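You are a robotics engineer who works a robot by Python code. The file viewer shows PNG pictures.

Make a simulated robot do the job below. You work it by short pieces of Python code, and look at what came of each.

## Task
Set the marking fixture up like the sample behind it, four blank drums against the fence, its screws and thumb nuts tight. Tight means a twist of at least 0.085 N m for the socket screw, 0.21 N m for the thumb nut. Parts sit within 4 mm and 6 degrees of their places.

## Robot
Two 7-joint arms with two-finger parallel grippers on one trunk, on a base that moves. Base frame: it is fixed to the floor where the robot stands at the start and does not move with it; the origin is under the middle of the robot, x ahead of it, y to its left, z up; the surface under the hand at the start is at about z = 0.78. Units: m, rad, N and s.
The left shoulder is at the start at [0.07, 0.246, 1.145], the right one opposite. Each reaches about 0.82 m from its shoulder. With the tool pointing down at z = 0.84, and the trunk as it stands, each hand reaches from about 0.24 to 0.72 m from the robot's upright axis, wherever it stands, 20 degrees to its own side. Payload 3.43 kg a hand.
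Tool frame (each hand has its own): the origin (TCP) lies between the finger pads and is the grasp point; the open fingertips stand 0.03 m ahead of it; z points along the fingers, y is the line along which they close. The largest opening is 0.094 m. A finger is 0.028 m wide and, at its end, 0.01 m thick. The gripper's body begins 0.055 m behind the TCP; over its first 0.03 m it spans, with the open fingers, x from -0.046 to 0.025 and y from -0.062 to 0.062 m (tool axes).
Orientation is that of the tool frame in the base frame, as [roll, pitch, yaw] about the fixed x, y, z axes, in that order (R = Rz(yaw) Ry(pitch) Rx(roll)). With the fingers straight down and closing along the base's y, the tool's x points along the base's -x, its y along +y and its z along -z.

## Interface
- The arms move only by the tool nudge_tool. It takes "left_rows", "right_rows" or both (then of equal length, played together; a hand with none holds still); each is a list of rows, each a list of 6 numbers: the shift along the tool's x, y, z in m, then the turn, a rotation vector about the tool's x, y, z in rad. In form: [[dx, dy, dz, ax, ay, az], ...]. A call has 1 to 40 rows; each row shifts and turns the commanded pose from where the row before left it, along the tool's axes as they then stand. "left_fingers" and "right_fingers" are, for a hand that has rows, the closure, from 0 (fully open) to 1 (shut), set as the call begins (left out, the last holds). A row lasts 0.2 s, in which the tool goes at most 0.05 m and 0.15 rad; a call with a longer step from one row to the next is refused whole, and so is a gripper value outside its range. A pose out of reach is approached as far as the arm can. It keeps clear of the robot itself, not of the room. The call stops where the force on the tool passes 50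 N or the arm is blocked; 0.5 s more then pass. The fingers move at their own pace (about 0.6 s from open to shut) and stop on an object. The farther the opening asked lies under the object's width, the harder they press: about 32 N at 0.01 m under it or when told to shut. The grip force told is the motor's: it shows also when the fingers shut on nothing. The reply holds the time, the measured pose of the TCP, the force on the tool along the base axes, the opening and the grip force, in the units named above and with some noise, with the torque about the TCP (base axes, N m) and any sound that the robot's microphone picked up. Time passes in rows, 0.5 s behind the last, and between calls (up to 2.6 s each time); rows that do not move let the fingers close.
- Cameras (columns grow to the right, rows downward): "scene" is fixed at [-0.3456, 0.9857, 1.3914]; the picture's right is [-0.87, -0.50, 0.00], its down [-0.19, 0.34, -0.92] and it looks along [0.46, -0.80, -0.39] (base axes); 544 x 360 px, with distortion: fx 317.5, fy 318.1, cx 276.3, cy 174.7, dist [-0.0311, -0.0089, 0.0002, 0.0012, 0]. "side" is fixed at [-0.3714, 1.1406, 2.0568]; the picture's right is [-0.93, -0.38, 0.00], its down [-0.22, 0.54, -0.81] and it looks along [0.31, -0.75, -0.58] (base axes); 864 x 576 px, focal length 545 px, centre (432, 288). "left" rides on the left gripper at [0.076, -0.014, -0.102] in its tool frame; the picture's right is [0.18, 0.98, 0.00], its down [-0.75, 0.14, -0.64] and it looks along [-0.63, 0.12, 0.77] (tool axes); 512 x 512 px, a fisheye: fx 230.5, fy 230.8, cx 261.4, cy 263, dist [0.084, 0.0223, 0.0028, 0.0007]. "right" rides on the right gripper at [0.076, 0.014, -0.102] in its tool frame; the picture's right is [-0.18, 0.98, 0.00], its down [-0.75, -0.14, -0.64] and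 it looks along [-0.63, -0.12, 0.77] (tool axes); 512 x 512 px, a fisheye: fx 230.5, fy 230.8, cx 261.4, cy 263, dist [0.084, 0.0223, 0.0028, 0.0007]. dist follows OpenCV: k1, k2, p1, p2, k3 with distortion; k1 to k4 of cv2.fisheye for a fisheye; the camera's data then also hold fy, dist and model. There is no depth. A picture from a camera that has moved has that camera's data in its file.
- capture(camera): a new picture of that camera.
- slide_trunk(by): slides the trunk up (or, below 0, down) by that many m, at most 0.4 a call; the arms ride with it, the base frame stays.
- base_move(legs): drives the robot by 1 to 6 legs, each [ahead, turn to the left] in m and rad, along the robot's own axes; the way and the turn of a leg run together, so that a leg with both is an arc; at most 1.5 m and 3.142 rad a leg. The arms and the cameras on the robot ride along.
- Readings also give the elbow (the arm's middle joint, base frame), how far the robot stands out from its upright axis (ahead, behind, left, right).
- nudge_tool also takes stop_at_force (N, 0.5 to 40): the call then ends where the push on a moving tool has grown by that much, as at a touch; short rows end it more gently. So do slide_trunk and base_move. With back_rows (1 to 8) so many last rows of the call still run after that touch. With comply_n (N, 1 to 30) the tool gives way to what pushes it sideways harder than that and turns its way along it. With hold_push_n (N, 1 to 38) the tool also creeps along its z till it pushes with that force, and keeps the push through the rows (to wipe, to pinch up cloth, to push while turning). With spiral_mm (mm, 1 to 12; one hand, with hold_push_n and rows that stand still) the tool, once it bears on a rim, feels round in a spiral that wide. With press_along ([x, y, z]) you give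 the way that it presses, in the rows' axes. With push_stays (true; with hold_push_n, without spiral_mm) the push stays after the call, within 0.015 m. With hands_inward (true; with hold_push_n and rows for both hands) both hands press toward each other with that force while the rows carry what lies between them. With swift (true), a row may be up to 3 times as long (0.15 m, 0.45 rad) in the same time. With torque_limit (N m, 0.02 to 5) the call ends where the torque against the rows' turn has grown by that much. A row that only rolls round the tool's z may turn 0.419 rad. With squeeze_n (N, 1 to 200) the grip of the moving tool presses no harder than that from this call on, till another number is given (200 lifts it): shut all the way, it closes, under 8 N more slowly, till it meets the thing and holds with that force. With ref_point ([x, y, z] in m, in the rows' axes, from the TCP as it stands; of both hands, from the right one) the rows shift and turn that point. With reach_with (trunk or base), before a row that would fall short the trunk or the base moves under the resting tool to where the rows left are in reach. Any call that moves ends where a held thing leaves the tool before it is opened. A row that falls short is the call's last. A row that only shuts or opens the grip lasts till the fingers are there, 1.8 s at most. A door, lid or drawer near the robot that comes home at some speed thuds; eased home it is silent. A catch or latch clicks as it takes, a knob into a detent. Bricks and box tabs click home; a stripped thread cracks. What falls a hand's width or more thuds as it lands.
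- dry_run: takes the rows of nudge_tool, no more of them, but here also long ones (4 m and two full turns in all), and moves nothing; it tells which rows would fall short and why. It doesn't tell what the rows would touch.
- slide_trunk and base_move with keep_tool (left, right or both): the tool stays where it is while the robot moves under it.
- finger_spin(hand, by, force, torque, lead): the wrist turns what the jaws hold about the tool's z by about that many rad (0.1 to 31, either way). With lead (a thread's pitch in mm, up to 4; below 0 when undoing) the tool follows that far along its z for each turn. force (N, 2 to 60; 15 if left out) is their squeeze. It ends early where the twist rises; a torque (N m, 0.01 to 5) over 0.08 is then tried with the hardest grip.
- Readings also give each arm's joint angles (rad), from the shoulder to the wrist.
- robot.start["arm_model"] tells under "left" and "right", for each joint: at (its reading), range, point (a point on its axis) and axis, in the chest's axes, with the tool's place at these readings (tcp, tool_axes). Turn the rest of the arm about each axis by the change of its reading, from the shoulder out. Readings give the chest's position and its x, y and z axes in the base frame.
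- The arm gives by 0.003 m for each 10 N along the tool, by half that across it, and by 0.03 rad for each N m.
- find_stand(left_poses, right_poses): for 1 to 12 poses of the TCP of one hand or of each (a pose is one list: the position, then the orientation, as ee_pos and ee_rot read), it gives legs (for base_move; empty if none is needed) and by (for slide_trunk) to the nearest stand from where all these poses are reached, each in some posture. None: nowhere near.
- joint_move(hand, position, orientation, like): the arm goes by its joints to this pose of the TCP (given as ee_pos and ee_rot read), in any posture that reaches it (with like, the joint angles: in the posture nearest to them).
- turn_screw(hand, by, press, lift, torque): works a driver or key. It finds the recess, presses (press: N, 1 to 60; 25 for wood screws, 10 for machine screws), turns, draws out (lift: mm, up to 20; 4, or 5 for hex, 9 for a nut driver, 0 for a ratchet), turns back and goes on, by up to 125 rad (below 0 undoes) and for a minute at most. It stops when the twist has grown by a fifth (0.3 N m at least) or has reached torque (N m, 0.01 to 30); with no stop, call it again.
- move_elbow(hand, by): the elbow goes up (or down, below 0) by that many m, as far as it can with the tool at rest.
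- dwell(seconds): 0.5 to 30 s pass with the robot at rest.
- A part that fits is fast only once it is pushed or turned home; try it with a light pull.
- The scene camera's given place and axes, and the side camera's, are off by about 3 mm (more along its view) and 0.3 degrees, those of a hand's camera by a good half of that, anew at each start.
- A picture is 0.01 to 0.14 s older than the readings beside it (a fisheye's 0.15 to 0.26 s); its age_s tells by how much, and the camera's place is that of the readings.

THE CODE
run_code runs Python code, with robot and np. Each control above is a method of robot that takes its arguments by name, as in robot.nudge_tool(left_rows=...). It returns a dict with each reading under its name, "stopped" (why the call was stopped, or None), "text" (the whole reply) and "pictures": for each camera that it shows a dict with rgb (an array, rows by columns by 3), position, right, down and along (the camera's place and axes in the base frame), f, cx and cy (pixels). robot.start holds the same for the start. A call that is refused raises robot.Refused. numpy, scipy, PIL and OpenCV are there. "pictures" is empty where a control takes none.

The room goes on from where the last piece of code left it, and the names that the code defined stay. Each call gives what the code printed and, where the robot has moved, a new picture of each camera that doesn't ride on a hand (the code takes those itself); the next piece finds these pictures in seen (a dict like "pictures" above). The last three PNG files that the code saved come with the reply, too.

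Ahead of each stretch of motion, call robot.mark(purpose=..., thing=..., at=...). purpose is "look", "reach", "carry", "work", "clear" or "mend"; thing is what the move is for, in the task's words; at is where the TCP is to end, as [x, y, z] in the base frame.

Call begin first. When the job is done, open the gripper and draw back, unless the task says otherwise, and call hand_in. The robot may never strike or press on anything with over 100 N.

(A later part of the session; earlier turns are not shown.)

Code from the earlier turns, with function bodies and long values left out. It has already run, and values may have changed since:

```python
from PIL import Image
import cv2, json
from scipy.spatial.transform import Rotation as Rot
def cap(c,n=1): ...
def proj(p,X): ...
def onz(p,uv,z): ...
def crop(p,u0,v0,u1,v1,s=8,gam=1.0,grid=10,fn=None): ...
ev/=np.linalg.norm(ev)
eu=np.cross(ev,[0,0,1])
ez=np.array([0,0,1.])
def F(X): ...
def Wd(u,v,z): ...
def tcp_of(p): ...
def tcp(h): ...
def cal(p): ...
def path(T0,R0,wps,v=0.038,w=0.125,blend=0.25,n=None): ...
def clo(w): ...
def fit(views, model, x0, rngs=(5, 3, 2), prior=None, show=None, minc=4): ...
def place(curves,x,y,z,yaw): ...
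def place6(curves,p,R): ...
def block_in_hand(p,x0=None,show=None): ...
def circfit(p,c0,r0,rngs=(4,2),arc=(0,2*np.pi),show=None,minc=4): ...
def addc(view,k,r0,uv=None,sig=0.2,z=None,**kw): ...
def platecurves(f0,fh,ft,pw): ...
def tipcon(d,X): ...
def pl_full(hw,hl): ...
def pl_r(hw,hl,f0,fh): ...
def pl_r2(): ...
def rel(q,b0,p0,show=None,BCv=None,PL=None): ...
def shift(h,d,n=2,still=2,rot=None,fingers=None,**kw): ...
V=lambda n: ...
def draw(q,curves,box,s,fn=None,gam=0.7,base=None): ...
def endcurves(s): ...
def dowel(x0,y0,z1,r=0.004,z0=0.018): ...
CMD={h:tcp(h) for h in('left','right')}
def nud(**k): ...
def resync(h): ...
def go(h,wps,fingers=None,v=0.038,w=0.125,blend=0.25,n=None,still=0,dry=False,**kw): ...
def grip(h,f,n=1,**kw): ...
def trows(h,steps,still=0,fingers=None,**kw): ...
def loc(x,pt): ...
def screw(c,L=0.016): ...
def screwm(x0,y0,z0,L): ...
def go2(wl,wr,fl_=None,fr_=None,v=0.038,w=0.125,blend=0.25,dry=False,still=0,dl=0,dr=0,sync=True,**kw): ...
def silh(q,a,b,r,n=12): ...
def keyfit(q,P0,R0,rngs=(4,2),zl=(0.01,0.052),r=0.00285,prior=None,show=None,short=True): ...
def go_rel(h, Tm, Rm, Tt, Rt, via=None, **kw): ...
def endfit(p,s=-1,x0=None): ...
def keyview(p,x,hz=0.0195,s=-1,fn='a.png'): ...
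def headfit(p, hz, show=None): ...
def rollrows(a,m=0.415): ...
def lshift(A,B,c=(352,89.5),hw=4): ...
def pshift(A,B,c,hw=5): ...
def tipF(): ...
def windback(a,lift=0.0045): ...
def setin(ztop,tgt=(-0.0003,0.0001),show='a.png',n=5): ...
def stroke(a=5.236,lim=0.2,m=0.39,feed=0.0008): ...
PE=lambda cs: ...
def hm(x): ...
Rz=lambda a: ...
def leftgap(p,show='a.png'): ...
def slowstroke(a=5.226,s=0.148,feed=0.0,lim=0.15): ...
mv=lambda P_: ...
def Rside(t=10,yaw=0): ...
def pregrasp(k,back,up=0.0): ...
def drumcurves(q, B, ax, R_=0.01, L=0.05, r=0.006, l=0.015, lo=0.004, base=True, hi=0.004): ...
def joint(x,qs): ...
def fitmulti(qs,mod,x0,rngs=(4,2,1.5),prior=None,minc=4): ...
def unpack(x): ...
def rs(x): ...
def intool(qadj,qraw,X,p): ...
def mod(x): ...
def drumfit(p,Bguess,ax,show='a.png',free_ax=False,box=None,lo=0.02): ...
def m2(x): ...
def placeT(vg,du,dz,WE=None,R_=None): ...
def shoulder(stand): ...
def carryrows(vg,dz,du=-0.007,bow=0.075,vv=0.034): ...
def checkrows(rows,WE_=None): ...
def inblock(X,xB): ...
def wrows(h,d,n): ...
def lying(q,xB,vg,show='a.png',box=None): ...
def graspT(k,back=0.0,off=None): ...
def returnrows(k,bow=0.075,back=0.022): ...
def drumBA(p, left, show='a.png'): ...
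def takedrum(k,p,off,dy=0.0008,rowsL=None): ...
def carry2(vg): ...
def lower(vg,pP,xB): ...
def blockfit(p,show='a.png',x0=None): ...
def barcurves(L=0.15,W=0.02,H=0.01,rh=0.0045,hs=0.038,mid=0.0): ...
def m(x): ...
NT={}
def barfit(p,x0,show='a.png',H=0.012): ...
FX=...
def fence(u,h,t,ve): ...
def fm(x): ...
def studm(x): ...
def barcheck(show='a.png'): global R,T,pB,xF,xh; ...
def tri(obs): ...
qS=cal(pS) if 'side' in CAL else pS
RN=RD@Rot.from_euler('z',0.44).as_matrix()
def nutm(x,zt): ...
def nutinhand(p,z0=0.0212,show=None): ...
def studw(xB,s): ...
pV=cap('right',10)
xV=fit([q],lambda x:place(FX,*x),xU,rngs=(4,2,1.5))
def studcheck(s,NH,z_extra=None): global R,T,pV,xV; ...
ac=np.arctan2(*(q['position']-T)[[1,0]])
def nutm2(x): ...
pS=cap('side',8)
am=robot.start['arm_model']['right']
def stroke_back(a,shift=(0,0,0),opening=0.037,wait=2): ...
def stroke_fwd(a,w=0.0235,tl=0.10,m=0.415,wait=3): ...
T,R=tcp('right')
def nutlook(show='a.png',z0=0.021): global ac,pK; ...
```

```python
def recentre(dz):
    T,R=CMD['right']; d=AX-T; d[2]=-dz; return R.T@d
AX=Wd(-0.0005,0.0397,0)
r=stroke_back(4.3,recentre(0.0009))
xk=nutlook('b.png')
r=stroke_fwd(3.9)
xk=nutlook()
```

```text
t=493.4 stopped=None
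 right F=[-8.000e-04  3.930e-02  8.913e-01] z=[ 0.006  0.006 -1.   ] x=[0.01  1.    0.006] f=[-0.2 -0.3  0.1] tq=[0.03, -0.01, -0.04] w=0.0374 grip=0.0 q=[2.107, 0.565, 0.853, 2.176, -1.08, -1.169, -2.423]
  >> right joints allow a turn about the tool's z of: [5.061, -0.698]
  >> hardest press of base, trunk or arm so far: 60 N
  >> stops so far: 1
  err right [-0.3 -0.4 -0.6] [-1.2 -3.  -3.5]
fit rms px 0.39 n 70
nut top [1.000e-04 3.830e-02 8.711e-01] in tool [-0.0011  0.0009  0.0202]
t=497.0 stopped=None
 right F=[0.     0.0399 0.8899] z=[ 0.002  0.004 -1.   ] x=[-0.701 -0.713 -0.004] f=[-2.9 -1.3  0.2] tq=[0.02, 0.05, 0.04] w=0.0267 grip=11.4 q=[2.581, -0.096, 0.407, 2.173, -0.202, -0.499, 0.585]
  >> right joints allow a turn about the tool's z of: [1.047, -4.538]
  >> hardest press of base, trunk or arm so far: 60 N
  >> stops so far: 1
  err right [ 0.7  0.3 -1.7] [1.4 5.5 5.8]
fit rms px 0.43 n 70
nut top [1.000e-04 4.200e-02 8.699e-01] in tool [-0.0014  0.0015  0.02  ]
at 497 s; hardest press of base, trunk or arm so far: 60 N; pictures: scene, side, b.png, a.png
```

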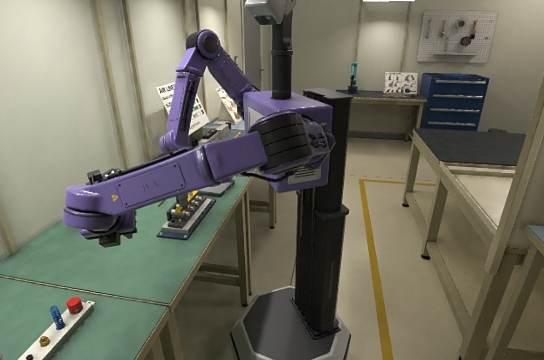

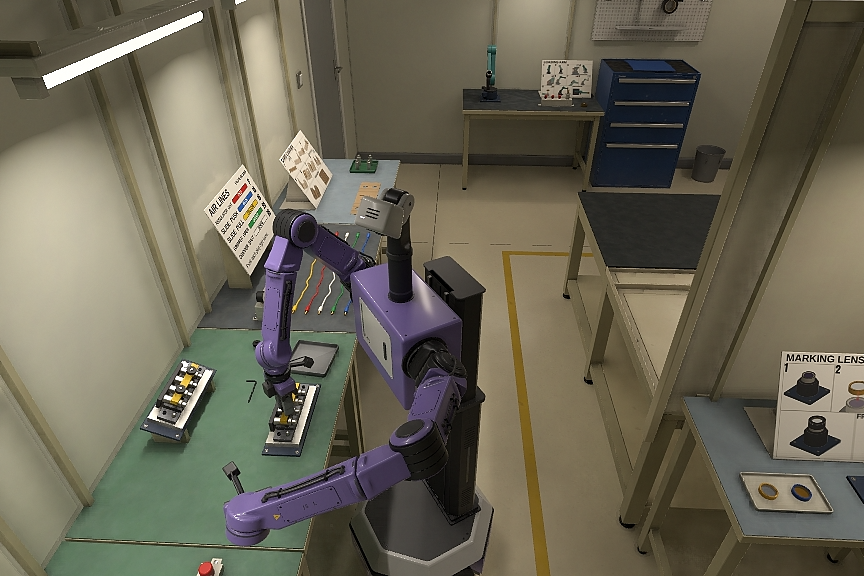

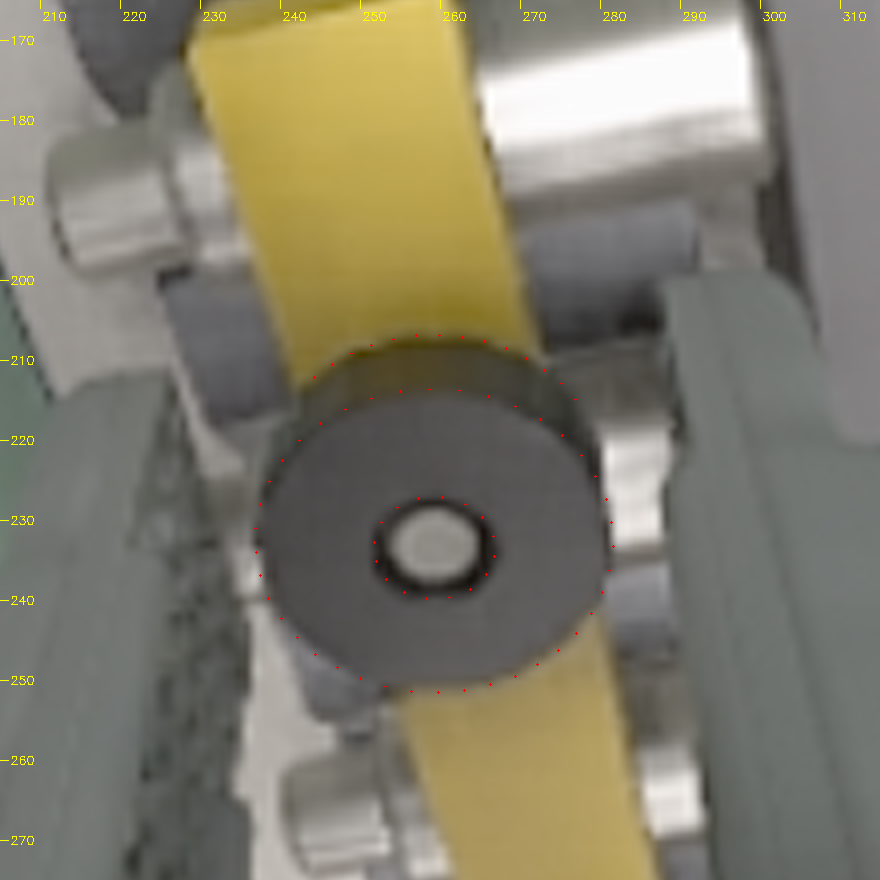

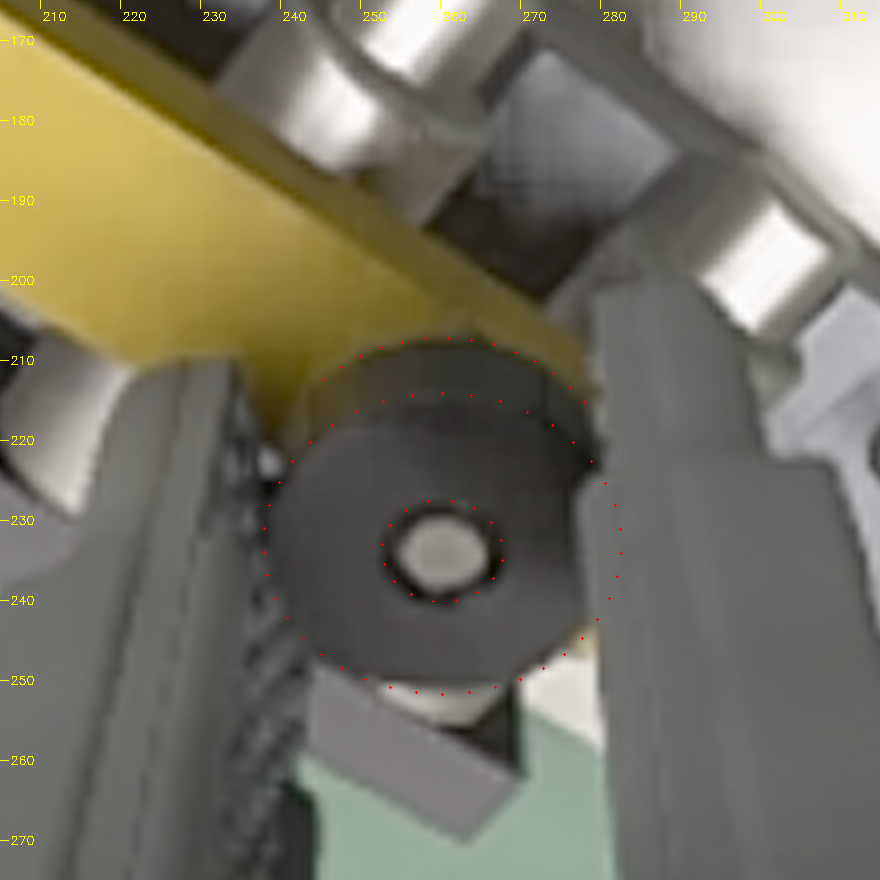

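```python
def run_down(nmax,a=3.9,zmin=0.8875):
    for i in range(nmax):
        dz=float(np.clip(CMD['right'][0][2]-zmin,0,0.0006))
        r=stroke_back(a,recentre(dz))
        if r['stopped']: return r
        r=stroke_fwd(a)
        if r['stopped'] or abs(r['right_torque'][2])>0.1 or np.linalg.norm(r['right_ft_force'])>10 or r['right_joint angles'][1]<-0.2: return r
    return r
r=run_down(3)
xk=nutlook()
```

```text
t=500.4 stopped=None
 right F=[-0.      0.0401  0.8919] z=[ 0.004  0.007 -1.   ] x=[0.008 1.    0.007] f=[ 0.2  0.3 -0.1] tq=[0.02, -0.03, 0.01] w=0.0363 grip=0.0 q=[2.096, 0.574, 0.869, 2.175, -1.082, -1.185, -2.421]
  >> right joints allow a turn about the tool's z of: [5.061, -0.698]
  >> hardest press of base, trunk or arm so far: 60 N
  >> stops so far: 1
  err right [0.5 0.4 1. ] [ 1.3 -1.9 -4.8]
t=503.9 stopped=None
 right F=[-6.000e-04  3.950e-02  8.907e-01] z=[ 0.004  0.006 -1.   ] x=[-0.701 -0.713 -0.007] f=[-2.8 -3.3 -0.1] tq=[-0.09, -0.03, 0.03] w=0.0274 grip=11.2 q=[2.585, -0.094, 0.407, 2.176, -0.202, -0.496, 0.585]
  >> right joints allow a turn about the tool's z of: [1.222, -4.538]
  >> hardest press of base, trunk or arm so far: 60 N
  >> stops so far: 1
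  err right [-0.3 -0.4 -0.7] [0.6 2.2 5.7]
t=507.7 stopped=None
 right F=[1.000e-04 4.160e-02 8.912e-01] z=[ 0.004  0.004 -1.   ] x=[0.008 1.    0.004] f=[ 0.1 -0.3  0.6] tq=[-0.01, -0.02, -0.01] w=0.0369 grip=0.0 q=[2.103, 0.571, 0.86, 2.175, -1.075, -1.178, -2.429]
  >> right joints allow a turn about the tool's z of: [5.061, -0.698]
  >> hardest press of base, trunk or arm so far: 60 N
  >> stops so far: 1
  err right [0.6 1.9 0.5] [ 0.8 -4.  -4.5]
t=511.3 stopped=None
 right F=[-0.0009  0.0395  0.8899] z=[ 0.005  0.008 -1.   ] x=[-0.702 -0.712 -0.009] f=[-0.  -2.2 -0.3] tq=[-0.08, -0.02, 0.02] w=0.0269 grip=11.4 q=[2.583, -0.094, 0.408, 2.176, -0.209, -0.497, 0.595]
  >> right joints allow a turn about the tool's z of: [1.222, -4.538]
  >> hardest press of base, trunk or arm so far: 60 N
  >> stops so far: 1
  err right [-0.7 -1.  -1. ] [-0.4 -0.2  8.1]
t=514.7 stopped=None
 right F=[0.     0.0392 0.8891] z=[ 0.003  0.002 -1.   ] x=[0.011 1.    0.002] f=[0.3 0.2 0.3] tq=[0.03, -0.03, -0.01] w=0.0367 grip=0.0 q=[2.086, 0.579, 0.873, 2.175, -1.084, -1.194, -2.416]
  >> right joints allow a turn about the tool's z of: [5.236, -0.698]
  >> hardest press of base, trunk or arm so far: 60 N
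  >> stops so far: 1
  err right [ 0.5 -0.5 -1.2] [ 1.9 -5.7 -0.1]
t=518.2 stopped=stopped in row 13 (right hand): the torque grew by the amount asked; the commanded pose is now the measured one
 right F=[-0.0016  0.0391  0.8889] z=[ 0.006  0.009 -1.   ] x=[-0.208 -0.978 -0.01 ] f=[-0.3 -0.1 -0.5] tq=[0.0, 0.0, -0.09] w=0.0267 grip=10.0 q=[2.531, 0.016, 0.452, 2.176, -0.471, -0.55, 0.264]
  >> right joints allow a turn about the tool's z of: [1.745, -4.014]
  >> hardest press of base, trunk or arm so far: 60 N
  >> stops so far: 1
  >> stopped in row 13 (right hand): the torque grew by the amount asked; the commanded pose is now the measured one
  err right [-1.3 -0.4 -0.9] [ 1.000e-01 -3.400e+00 -5.606e+02]
fit rms px 0.42 n 68
nut top [-0.0026  0.0417  0.8667] in tool [-0.0021  0.0015  0.0222]
at 518 s; hardest press of base, trunk or arm so far: 60 N; pictures: scene, side, a.png
```

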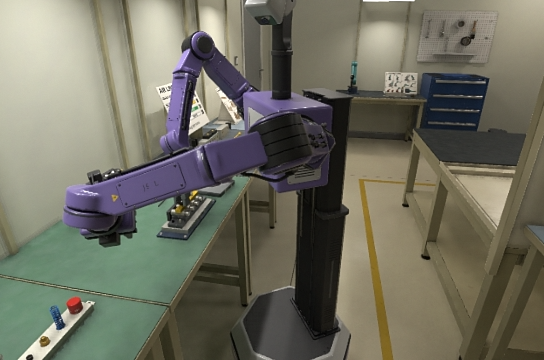

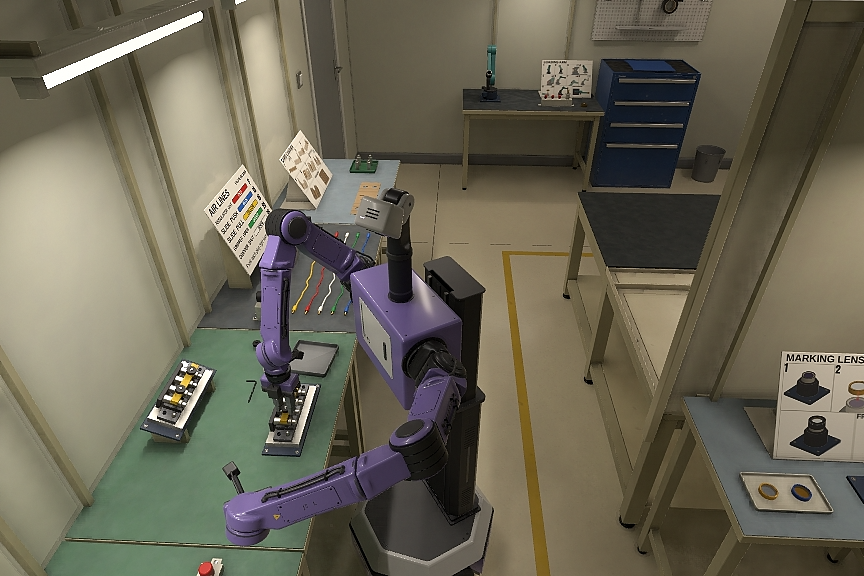

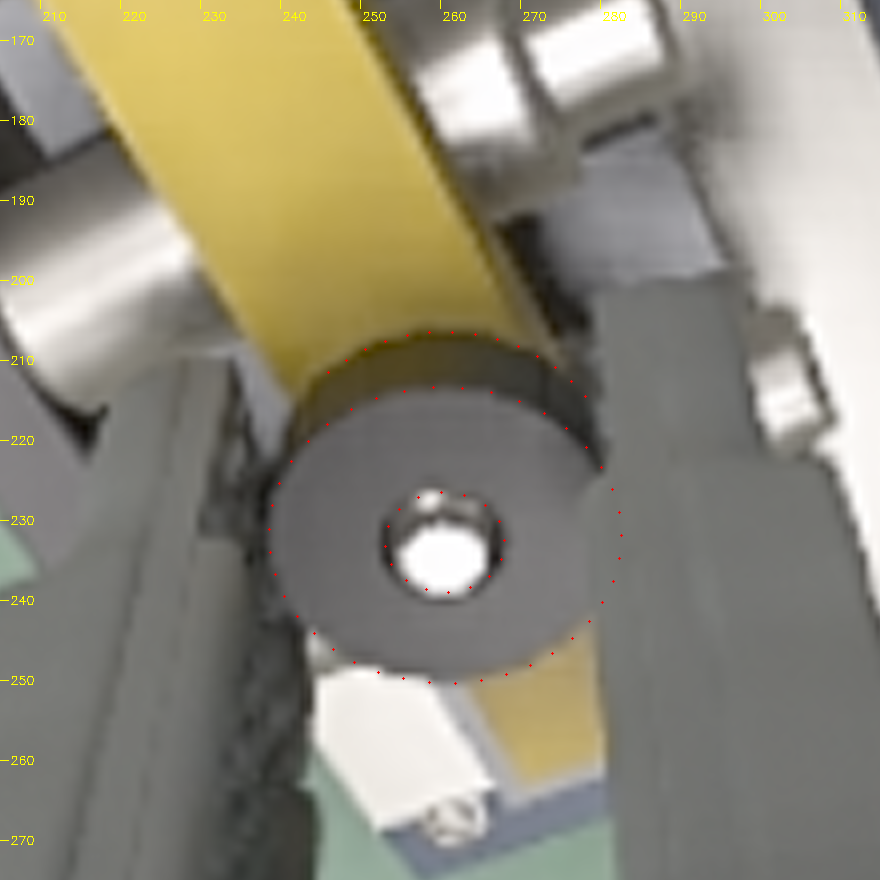

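```python
r=nud(right_rows=[[0.]*6]*3+[[0,0,0,0,0,0.028]]*32,right_fingers=clo(0.014),torque_limit=0.40)
print(r['right_torque'])
xk=nutlook()
```

```text
t=525.8 stopped=None
 right F=[-0.0013  0.0403  0.8899] z=[ 0.012  0.007 -1.   ] x=[-0.888 -0.46  -0.014] f=[1.3 3.2 0.3] tq=[0.01, -0.01, 0.16] w=0.0265 grip=30.6 q=[2.609, -0.155, 0.389, 2.182, -0.073, -0.469, 0.787]
  >> right joints allow a turn about the tool's z of: [0.873, -4.887]
  >> hardest press of base, trunk or arm so far: 60 N
  >> stops so far: 1
  err right [0.3 1.2 0.9] [  4.2  -4.5 -12.4]
[0.01, -0.01, 0.16]
fit rms px 0.54 n 70
nut top [-4.000e-04  4.240e-02  8.683e-01] in tool [-0.0014  0.0014  0.0216]
at 526 s; hardest press of base, trunk or arm so far: 60 N; pictures: scene, side, a.png
```

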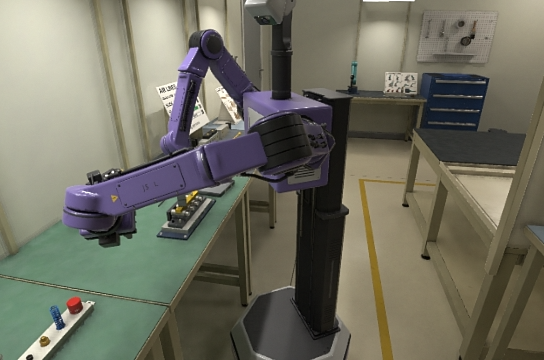

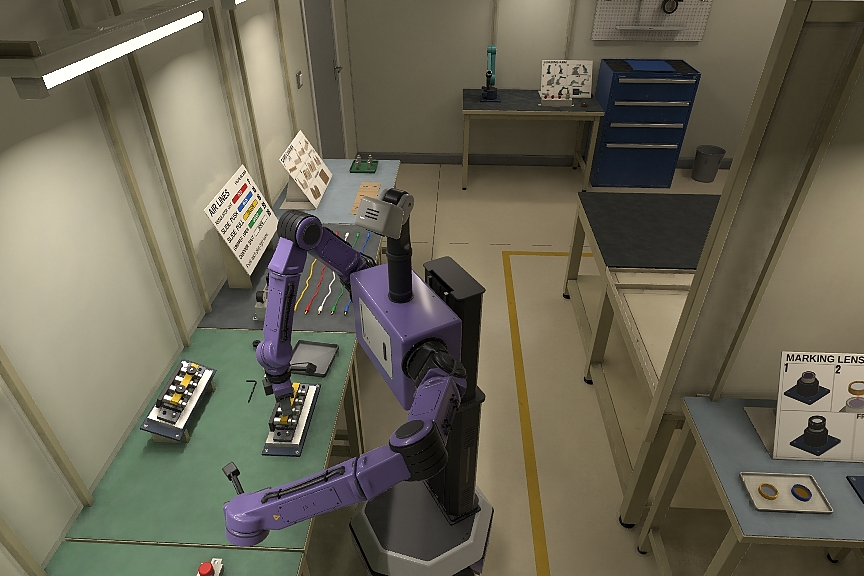

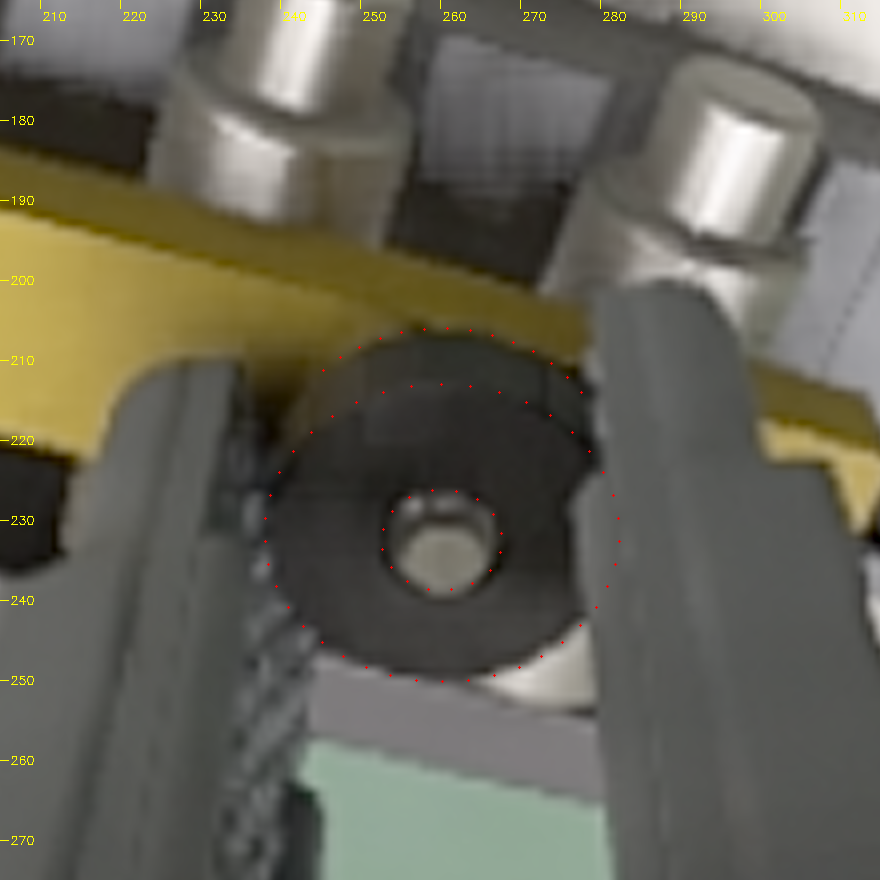

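```python
r=stroke_back(2.8,recentre(0.0005))
r=nud(right_rows=[[0.]*6]*3+[[0,0,0,0,0,0.07]]*36,right_fingers=clo(0.014),torque_limit=0.33)
print(r['right_torque'])
xk=nutlook()
```

```text
t=528.5 stopped=None
 right F=[5.000e-04 4.020e-02 8.895e-01] z=[ 0.003  0.01  -1.   ] x=[0.991 0.133 0.004] f=[-0.6  0.  -0.5] tq=[0.0, -0.02, 0.0] w=0.0372 grip=0.0 q=[2.274, 0.41, 0.684, 2.173, -0.986, -0.935, -1.134]
  >> right joints allow a turn about the tool's z of: [3.665, -2.094]
  >> hardest press of base, trunk or arm so far: 60 N
  >> stops so far: 1
  err right [1.  0.5 1. ] [ 1.5 -3.3 -8.9]
t=534.2 stopped=stopped in row 19 (right hand): the torque grew by the amount asked; the commanded pose is now the measured one
 right F=[6.000e-04 4.030e-02 8.891e-01] z=[ 0.003  0.005 -1.   ] x=[ 0.669 -0.743 -0.002] f=[-0.8 -0.2  0.1] tq=[-0.04, 0.03, -0.27] w=0.0262 grip=31.9 q=[2.421, 0.211, 0.548, 2.175, -0.789, -0.716, -0.372]
  >> right joints allow a turn about the tool's z of: [2.618, -3.142]
  >> hardest press of base, trunk or arm so far: 60 N
  >> stops so far: 1
  >> stopped in row 19 (right hand): the torque grew by the amount asked; the commanded pose is now the measured one
  err right [0.7 0.4 0.3] [   -2.6     4.9 -1555.9]
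[-0.04, 0.03, -0.27]
fit rms px 0.44 n 70
nut top [-0.0018  0.0415  0.8669] in tool [-0.0025  0.0011  0.0223]
at 534 s; hardest press of base, trunk or arm so far: 60 N; pictures: scene, side, a.png
```

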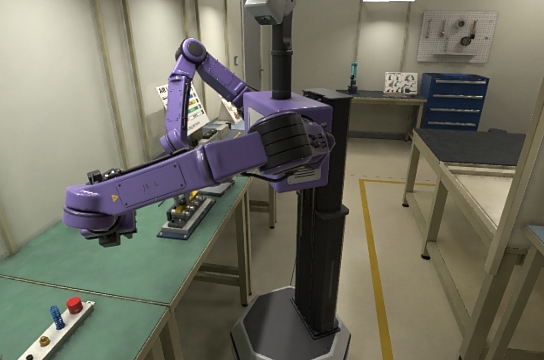

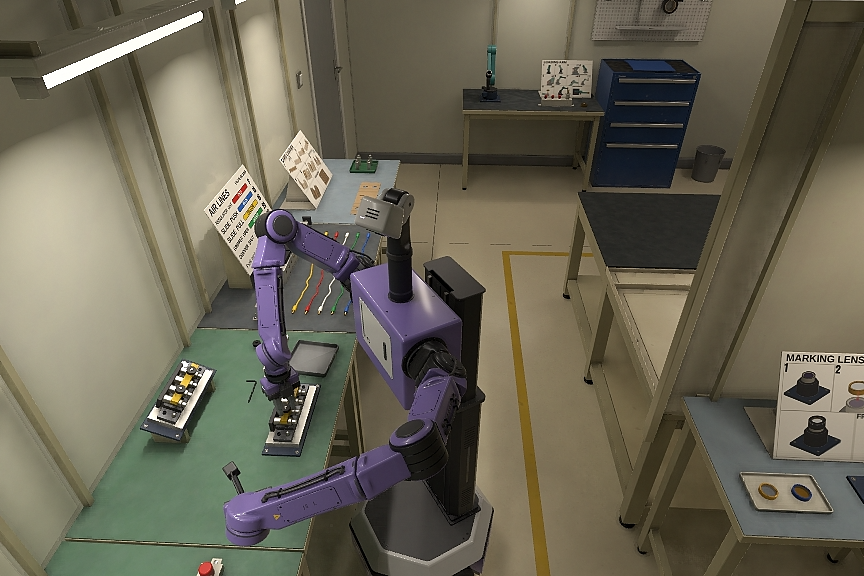

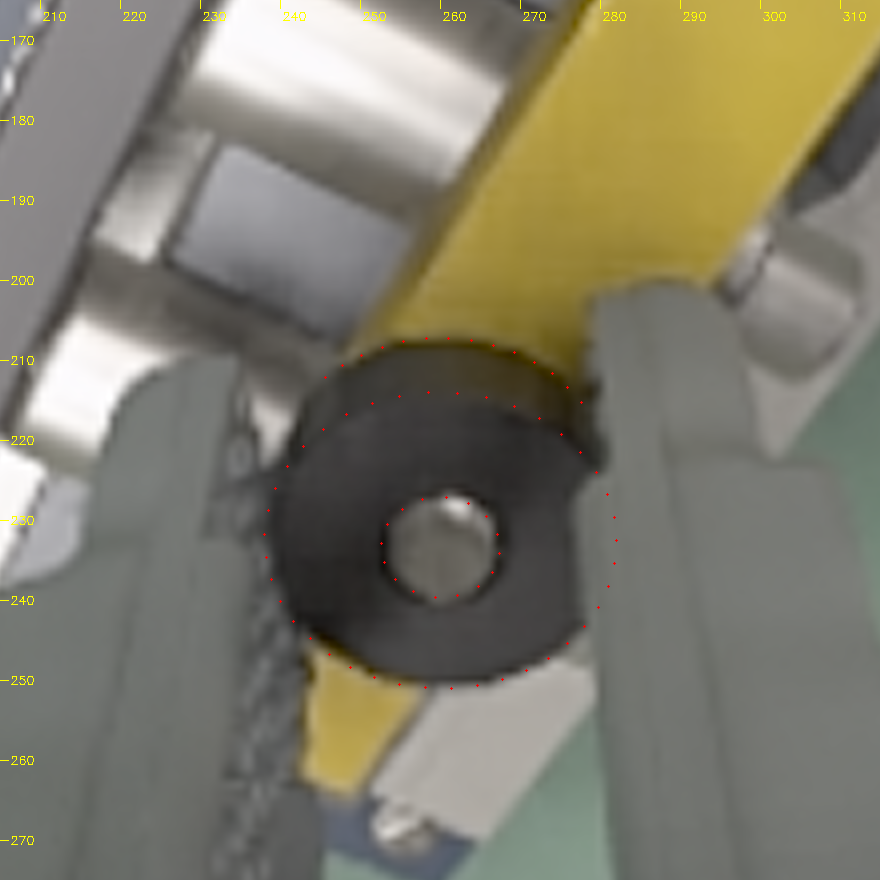

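```python
r=nud(right_rows=[[0,0,0,0,0,0.045]]*6+[[0.]*6]*2,torque_limit=0.9)
print(r['right_torque'],[robot.capture(camera='right').get('right_torque') for i in range(2)])
```

```text
t=535.8 stopped=None
 right F=[-0.0021  0.0406  0.888 ] z=[ 0.003  0.002 -1.   ] x=[ 0.472 -0.881 -0.   ] f=[-3.  -1.9  0.1] tq=[-0.02, -0.04, 0.32] w=0.0262 grip=32.1 q=[2.45, 0.155, 0.518, 2.171, -0.709, -0.668, -0.209]
  >> right joints allow a turn about the tool's z of: [2.443, -3.316]
  >> hardest press of base, trunk or arm so far: 60 N
  >> stops so far: 1
  err right [-2.7  0.3 -1.1] [ -1.1   2.5 -29.5]
[-0.02, -0.04, 0.32] [None, None]
at 536 s; hardest press of base, trunk or arm so far: 60 N; pictures: scene, side
```

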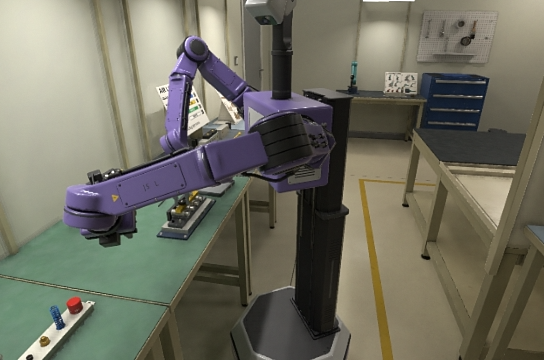

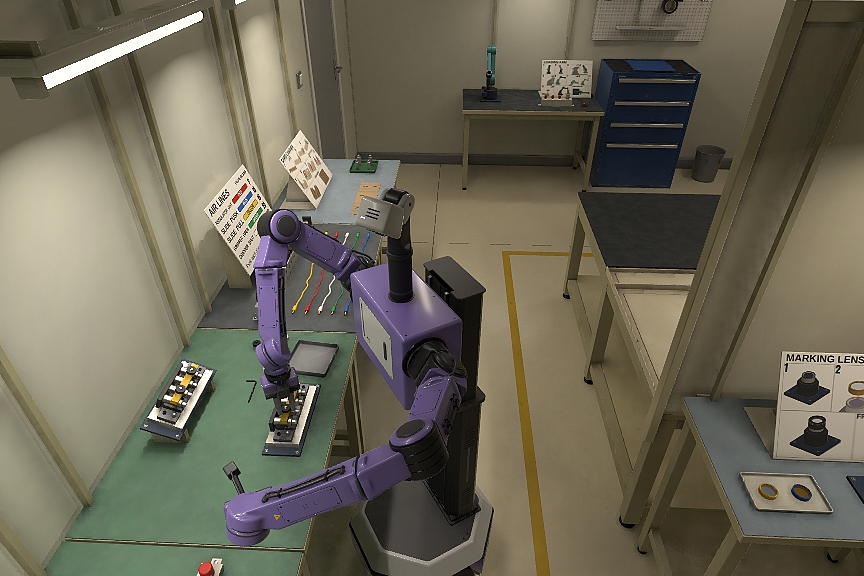

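```python
N1=NT['N1'].copy()
for uv in ((262,318),(270,300),(245,288)): print(F(onz(qS,np.array(uv,float),0.79)).round(3))
T0=CMD['right'][0].copy(); R0=CMD['right'][1]
up=T0+0.036*ez
M=N1-0.014*RN[:,0]+0.078*ez
rows1=[[0.]*6]*2+path(T0,R0,[(up,R0)])
rows2=path(up,R0,[(N1-0.035*eu+0.05*ev+0.135*ez,RN),(M,RN)],v=0.038,blend=0.45)
print(len(rows2),robot.dry_run(right_rows=rows1+rows2)['text'])
T,R=up,R0
for row in rows2:
    T=T+R@np.array(row[:3]); R=R@Rot.from_rotvec(row[3:]).as_matrix(); print(F(T).round(3),end=' ')
crop(pS,215,270,335,380,8,0.8,10,'a.png')
```

```text
[ 0.236 -0.458  0.79 ]
[ 0.239 -0.571  0.79 ]
[ 0.363 -0.646  0.79 ]
14 every row is in reach
[0.004 0.034 0.925] [0.015 0.014 0.925] [ 0.034 -0.018  0.925] [ 0.053 -0.051  0.926] [ 0.071 -0.083  0.926] [ 0.09  -0.116  0.926] [ 0.109 -0.148  0.926] [ 0.127 -0.181  0.926] [ 0.146 -0.213  0.926] [ 0.165 -0.244  0.923] [ 0.184 -0.27   0.912] [ 0.203 -0.291  0.891] [ 0.214 -0.302  0.875] [ 0.218 -0.305  0.87 ]
at 536 s; hardest press of base, trunk or arm so far: 60 N; pictures: scene, side, a.png
```

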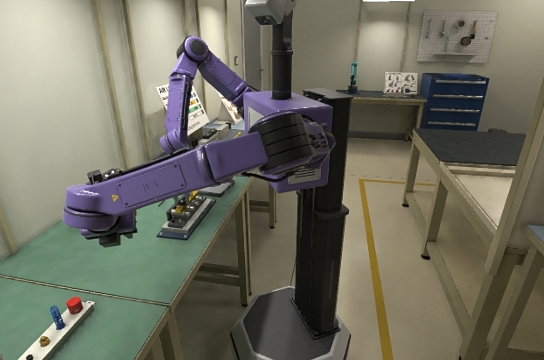

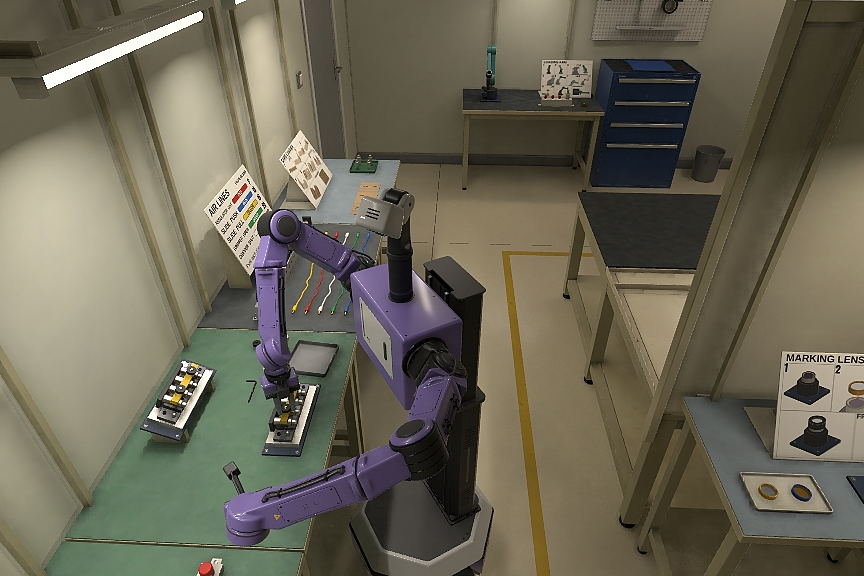

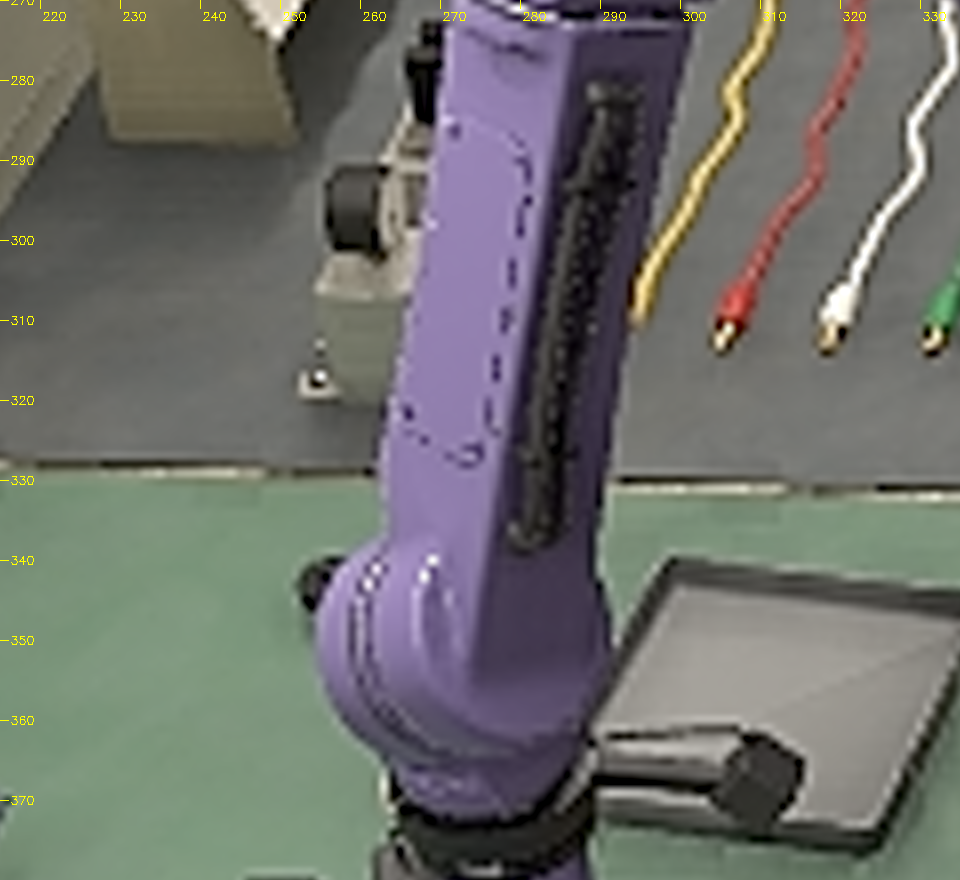

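```python
robot.mark(purpose='clear',thing='thumb nut',at=[float(x) for x in up])
r=nud(right_rows=rows1,right_fingers=clo(0.046))
pU2=cap('right',6)
robot.mark(purpose='reach',thing='thumb nut',at=[float(x) for x in M])
r=go('right',[(N1-0.035*eu+0.05*ev+0.135*ez,RN),(M,RN)],v=0.038,blend=0.45,still=2)
pN=cap('right',10); q=cal(pN); T,R=tcp_of(pN)
ac=np.arctan2(*(q['position']-N1)[[1,0]])
zt=0.7935
x=fit([q],lambda x:nutm(x,zt),[N1[0],N1[1],0.0139,0.0047,0.009],rngs=(5,3,1.5),show='a.png',minc=2); print(F(np.r_[x[:2],zt]).round(4),x[2:].round(4),(R.T@(np.r_[x[:2],zt]-T)).round(4))
Image.fromarray(np.clip(pN['rgb'],0,255).astype(np.uint8)).resize((768,768),Image.BICUBIC).save('b.png')
crop(pU2,120,40,380,290,4,0.8,20,'c.png')
```

```text
t=537.5 stopped=None
 right F=[0.0017 0.0409 0.9252] z=[ 0.003  0.005 -1.   ] x=[ 0.461 -0.887 -0.003] f=[0.4 0.4 0.5] tq=[-0.03, -0.02, -0.02] w=0.046 grip=0.0 q=[2.538, 0.218, 0.555, 2.189, -0.611, -0.778, -0.22]
  >> right joints allow a turn about the tool's z of: [2.618, -3.316]
  >> hardest press of base, trunk or arm so far: 60 N
  >> stops so far: 1
  err right [1.1 0.6 0.1] [  0.5   0.4 -17. ]
t=540.8 stopped=None
 right F=[ 0.2194 -0.3044  0.8678] z=[ 0.001  0.004 -1.   ] x=[-0.415 -0.91  -0.004] f=[-0.  -1.3  0.4] tq=[-0.01, 0.0, 0.02] w=0.046 grip=0.0 q=[2.717, 0.77, -0.454, 1.848, -0.517, -0.742, -0.581]
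  >> right joints allow a turn about the tool's z of: [4.712, -2.793]
  >> hardest press of base, trunk or arm so far: 60 N
  >> stops so far: 1
  err right [ 1.3  1.1 -2.2] [ -0.5  -3.7 -11.4]
fit rms px 0.3 n 70
[ 0.2111 -0.3192  0.7935] [0.0141 0.0048 0.0056] [0.0172 0.0014 0.0742]
at 541 s; hardest press of base, trunk or arm so far: 60 N; pictures: scene, side, a.png, b.png, c.png
```

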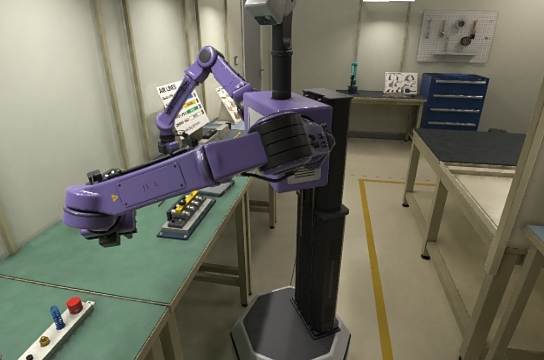

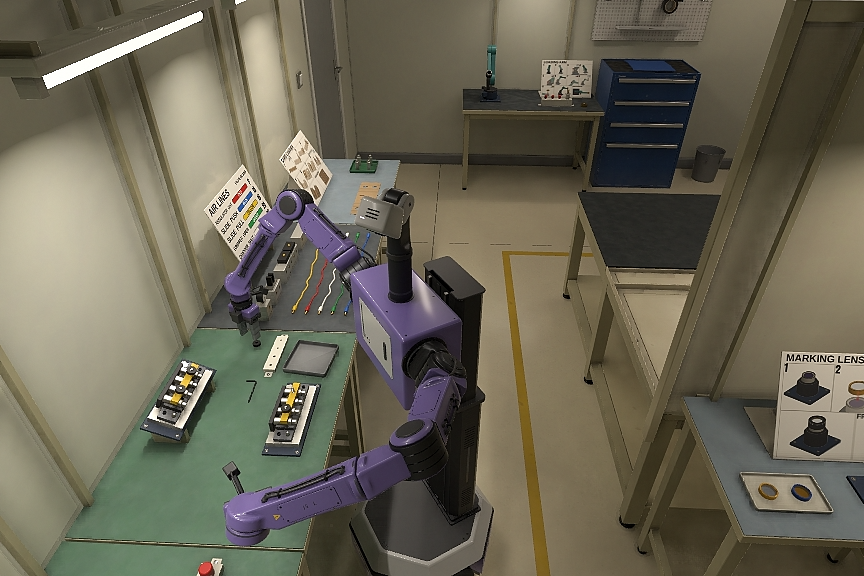

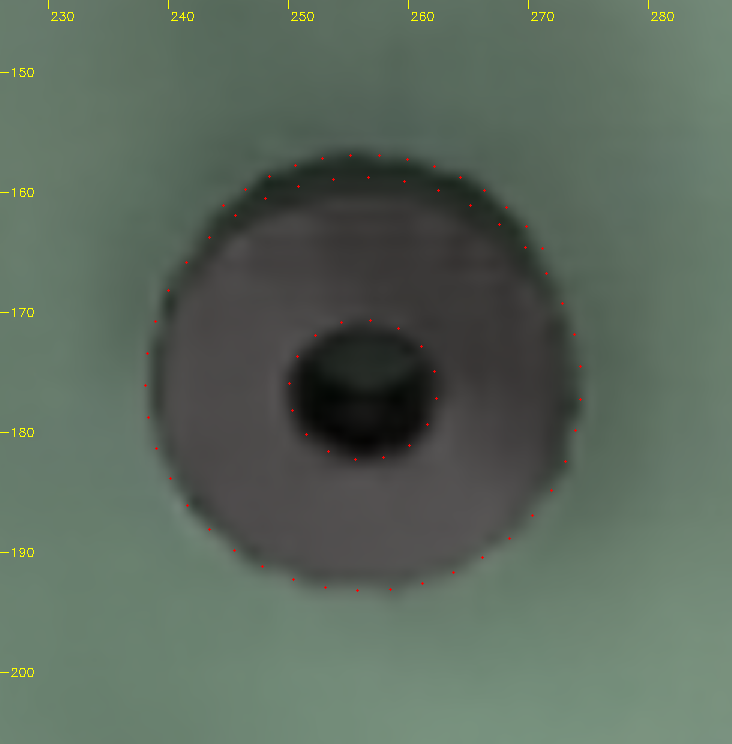

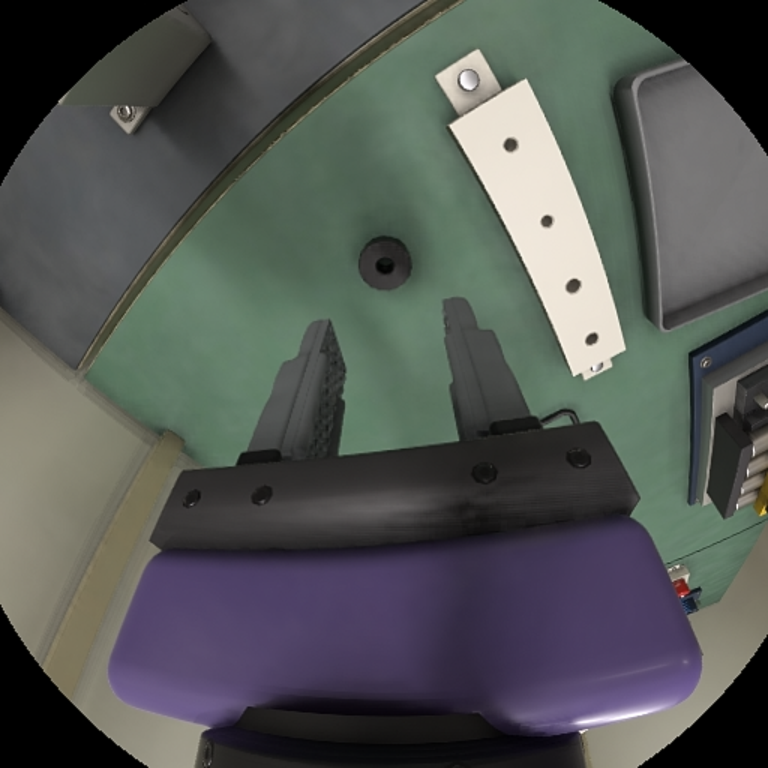

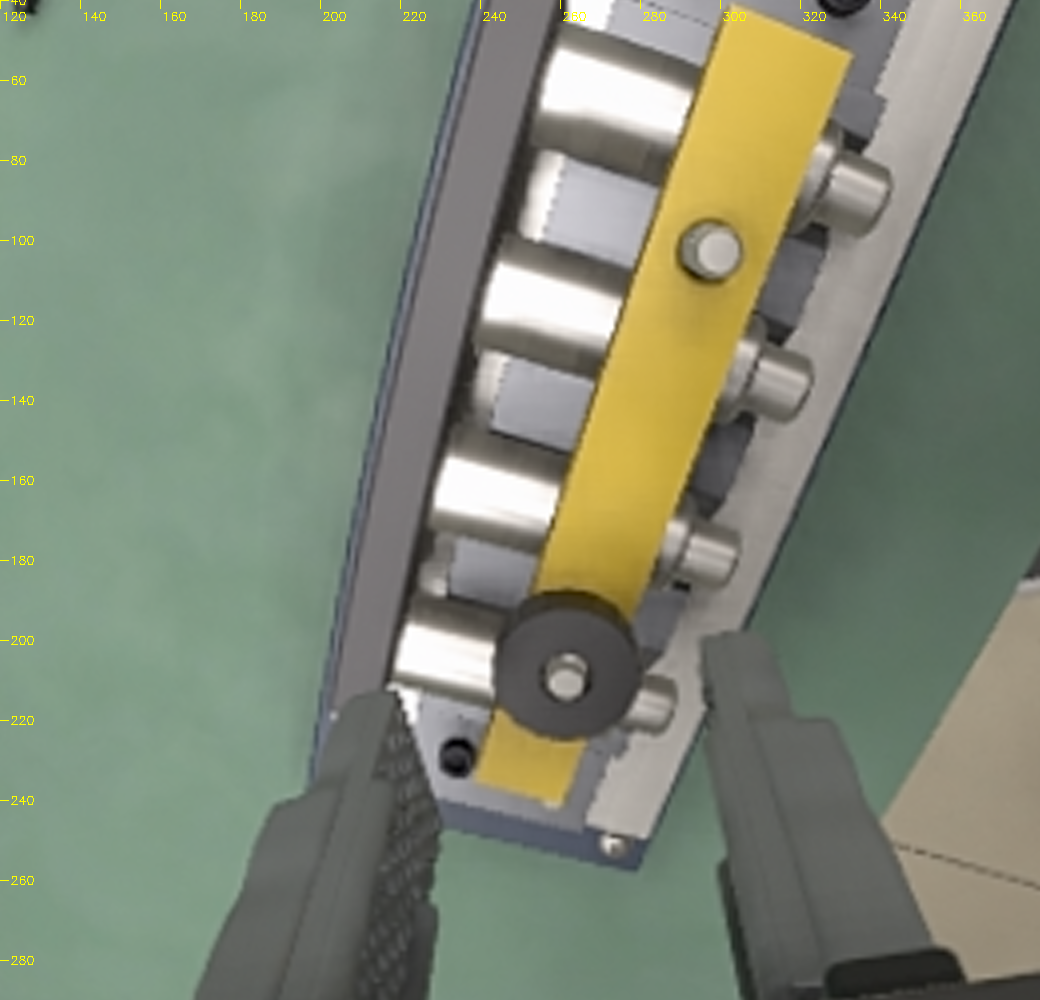

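```python
q2_=cal(pU2); print(F(q2_['position']))
xU2=fit([q2_],lambda x:place(FX,*x),xV,rngs=(4,2,1.5)); print(F(xU2[:3]).round(4))
# rectified top view at the height of drum tops / fence top
def rect(q,xB,z,u0,u1,v0,v1,res=0.0001):
    us=np.arange(u1,u0,-res); vs=np.arange(v1,v0,-res); U,V=np.meshgrid(us,vs,indexing='ij')
    X=np.stack([U,V,np.full_like(U,z)],-1).reshape(-1,3); c,s=np.cos(xB[3]),np.sin(xB[3]); Xw=X@np.array([[c,s,0],[-s,c,0],[0,0,1]])+xB[:3]
    uv=proj(q,Xw).reshape(len(us),len(vs),2).astype(np.float32); o=cv2.remap(q['rgb'],uv[...,0],uv[...,1],cv2.INTER_CUBIC)
    o=(255*(np.clip(o,0,255)/255)**0.7).astype(np.uint8).copy()
    for u in np.arange(np.ceil(u0*200)/200,u1,0.005):
        y=int((u1-u)/res); cv2.line(o,(0,y),(12,y),(255,0,0),1); cv2.putText(o,'%d'%round(u*1000),(14,y+4),0,0.4,(255,0,0),1)
    return o
a=rect(q2_,xU2,0.0365,0.015,0.052,-0.08,0.08); b=rect(cal(pV),xV,0.0365,0.015,0.052,-0.08,0.08)
Image.fromarray(np.vstack([a,b])).save('a.png')
```

```text
[ 0.02103402 -0.03395219  1.02561578]
fit rms px 0.36 n 121
[-1.000e-04  2.600e-03  8.074e-01]
at 541 s; hardest press of base, trunk or arm so far: 60 N; pictures: a.png
```

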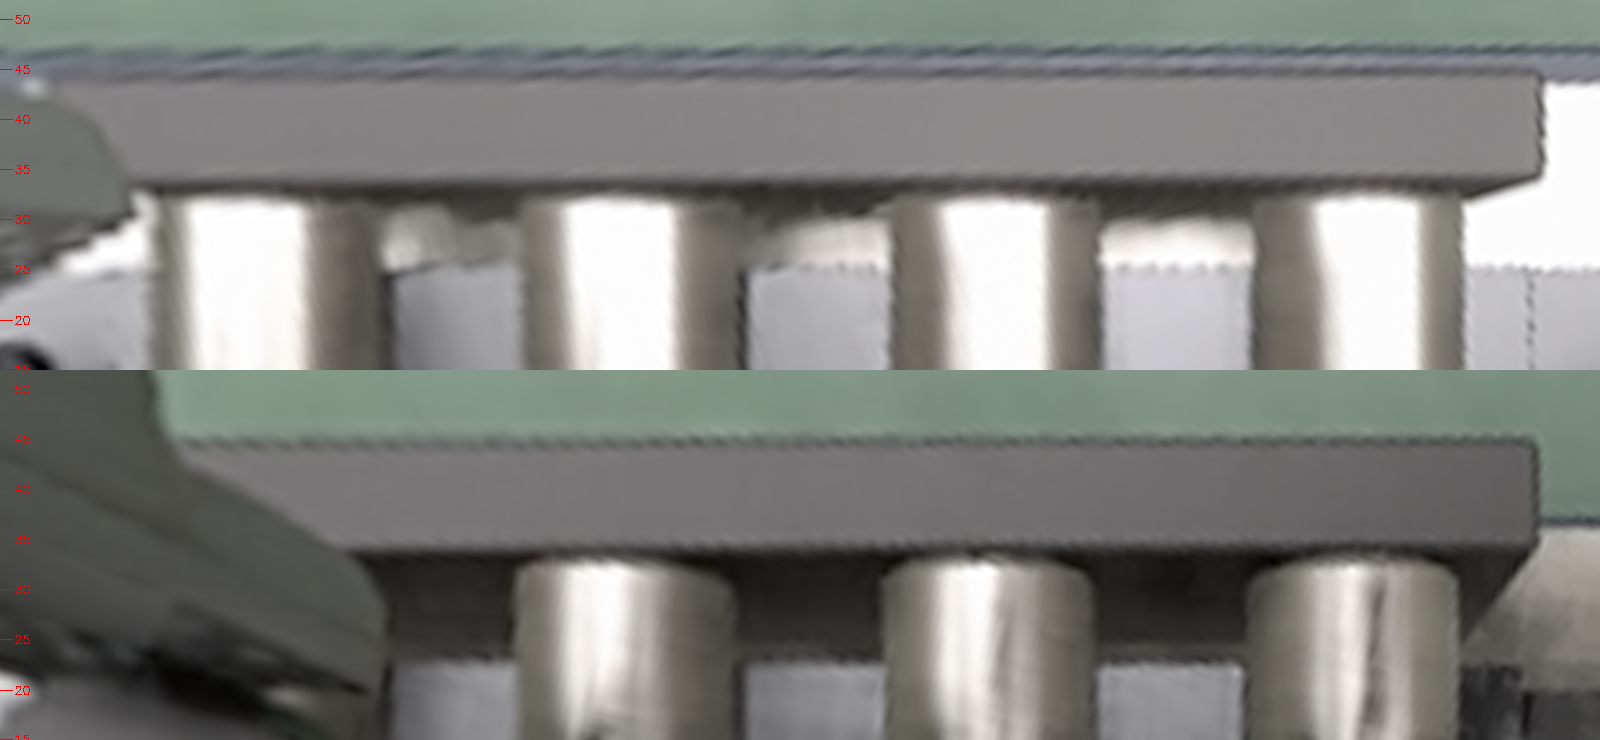

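```python
q=cal(pN); cN=np.r_[x[:2],zt]; cN=cN-0.0003*RN[:,0]
G=cN-RN@np.array([0.0,0.0016,0]); G[2]=0.8135
robot.mark(purpose='reach',thing='thumb nut',at=[float(a) for a in G])
r=go('right',[(G+0.022*ez,RN),(G,RN)],v=0.025,still=2)
xk=nutlook()
```

```text
t=542.4 stopped=None
 right F=[ 0.2146 -0.3187  0.814 ] z=[ 0.001  0.001 -1.   ] x=[-0.415 -0.91  -0.001] f=[0. 0. 0.] tq=[0.0, -0.01, -0.01] w=0.046 grip=0.1 q=[2.567, 0.841, -0.426, 1.806, -0.595, -0.614, -0.614]
  >> right joints allow a turn about the tool's z of: [4.887, -2.793]
  >> hardest press of base, trunk or arm so far: 60 N
  >> stops so far: 1
  err right [1.9 0.8 0.5] [  0.1  -1.2 -11.3]
fit rms px 0.27 n 70
nut top [ 0.212  -0.3166  0.7925] in tool [-0.0008  0.0032  0.0215]
at 542 s; hardest press of base, trunk or arm so far: 60 N; pictures: scene, side, a.png
```

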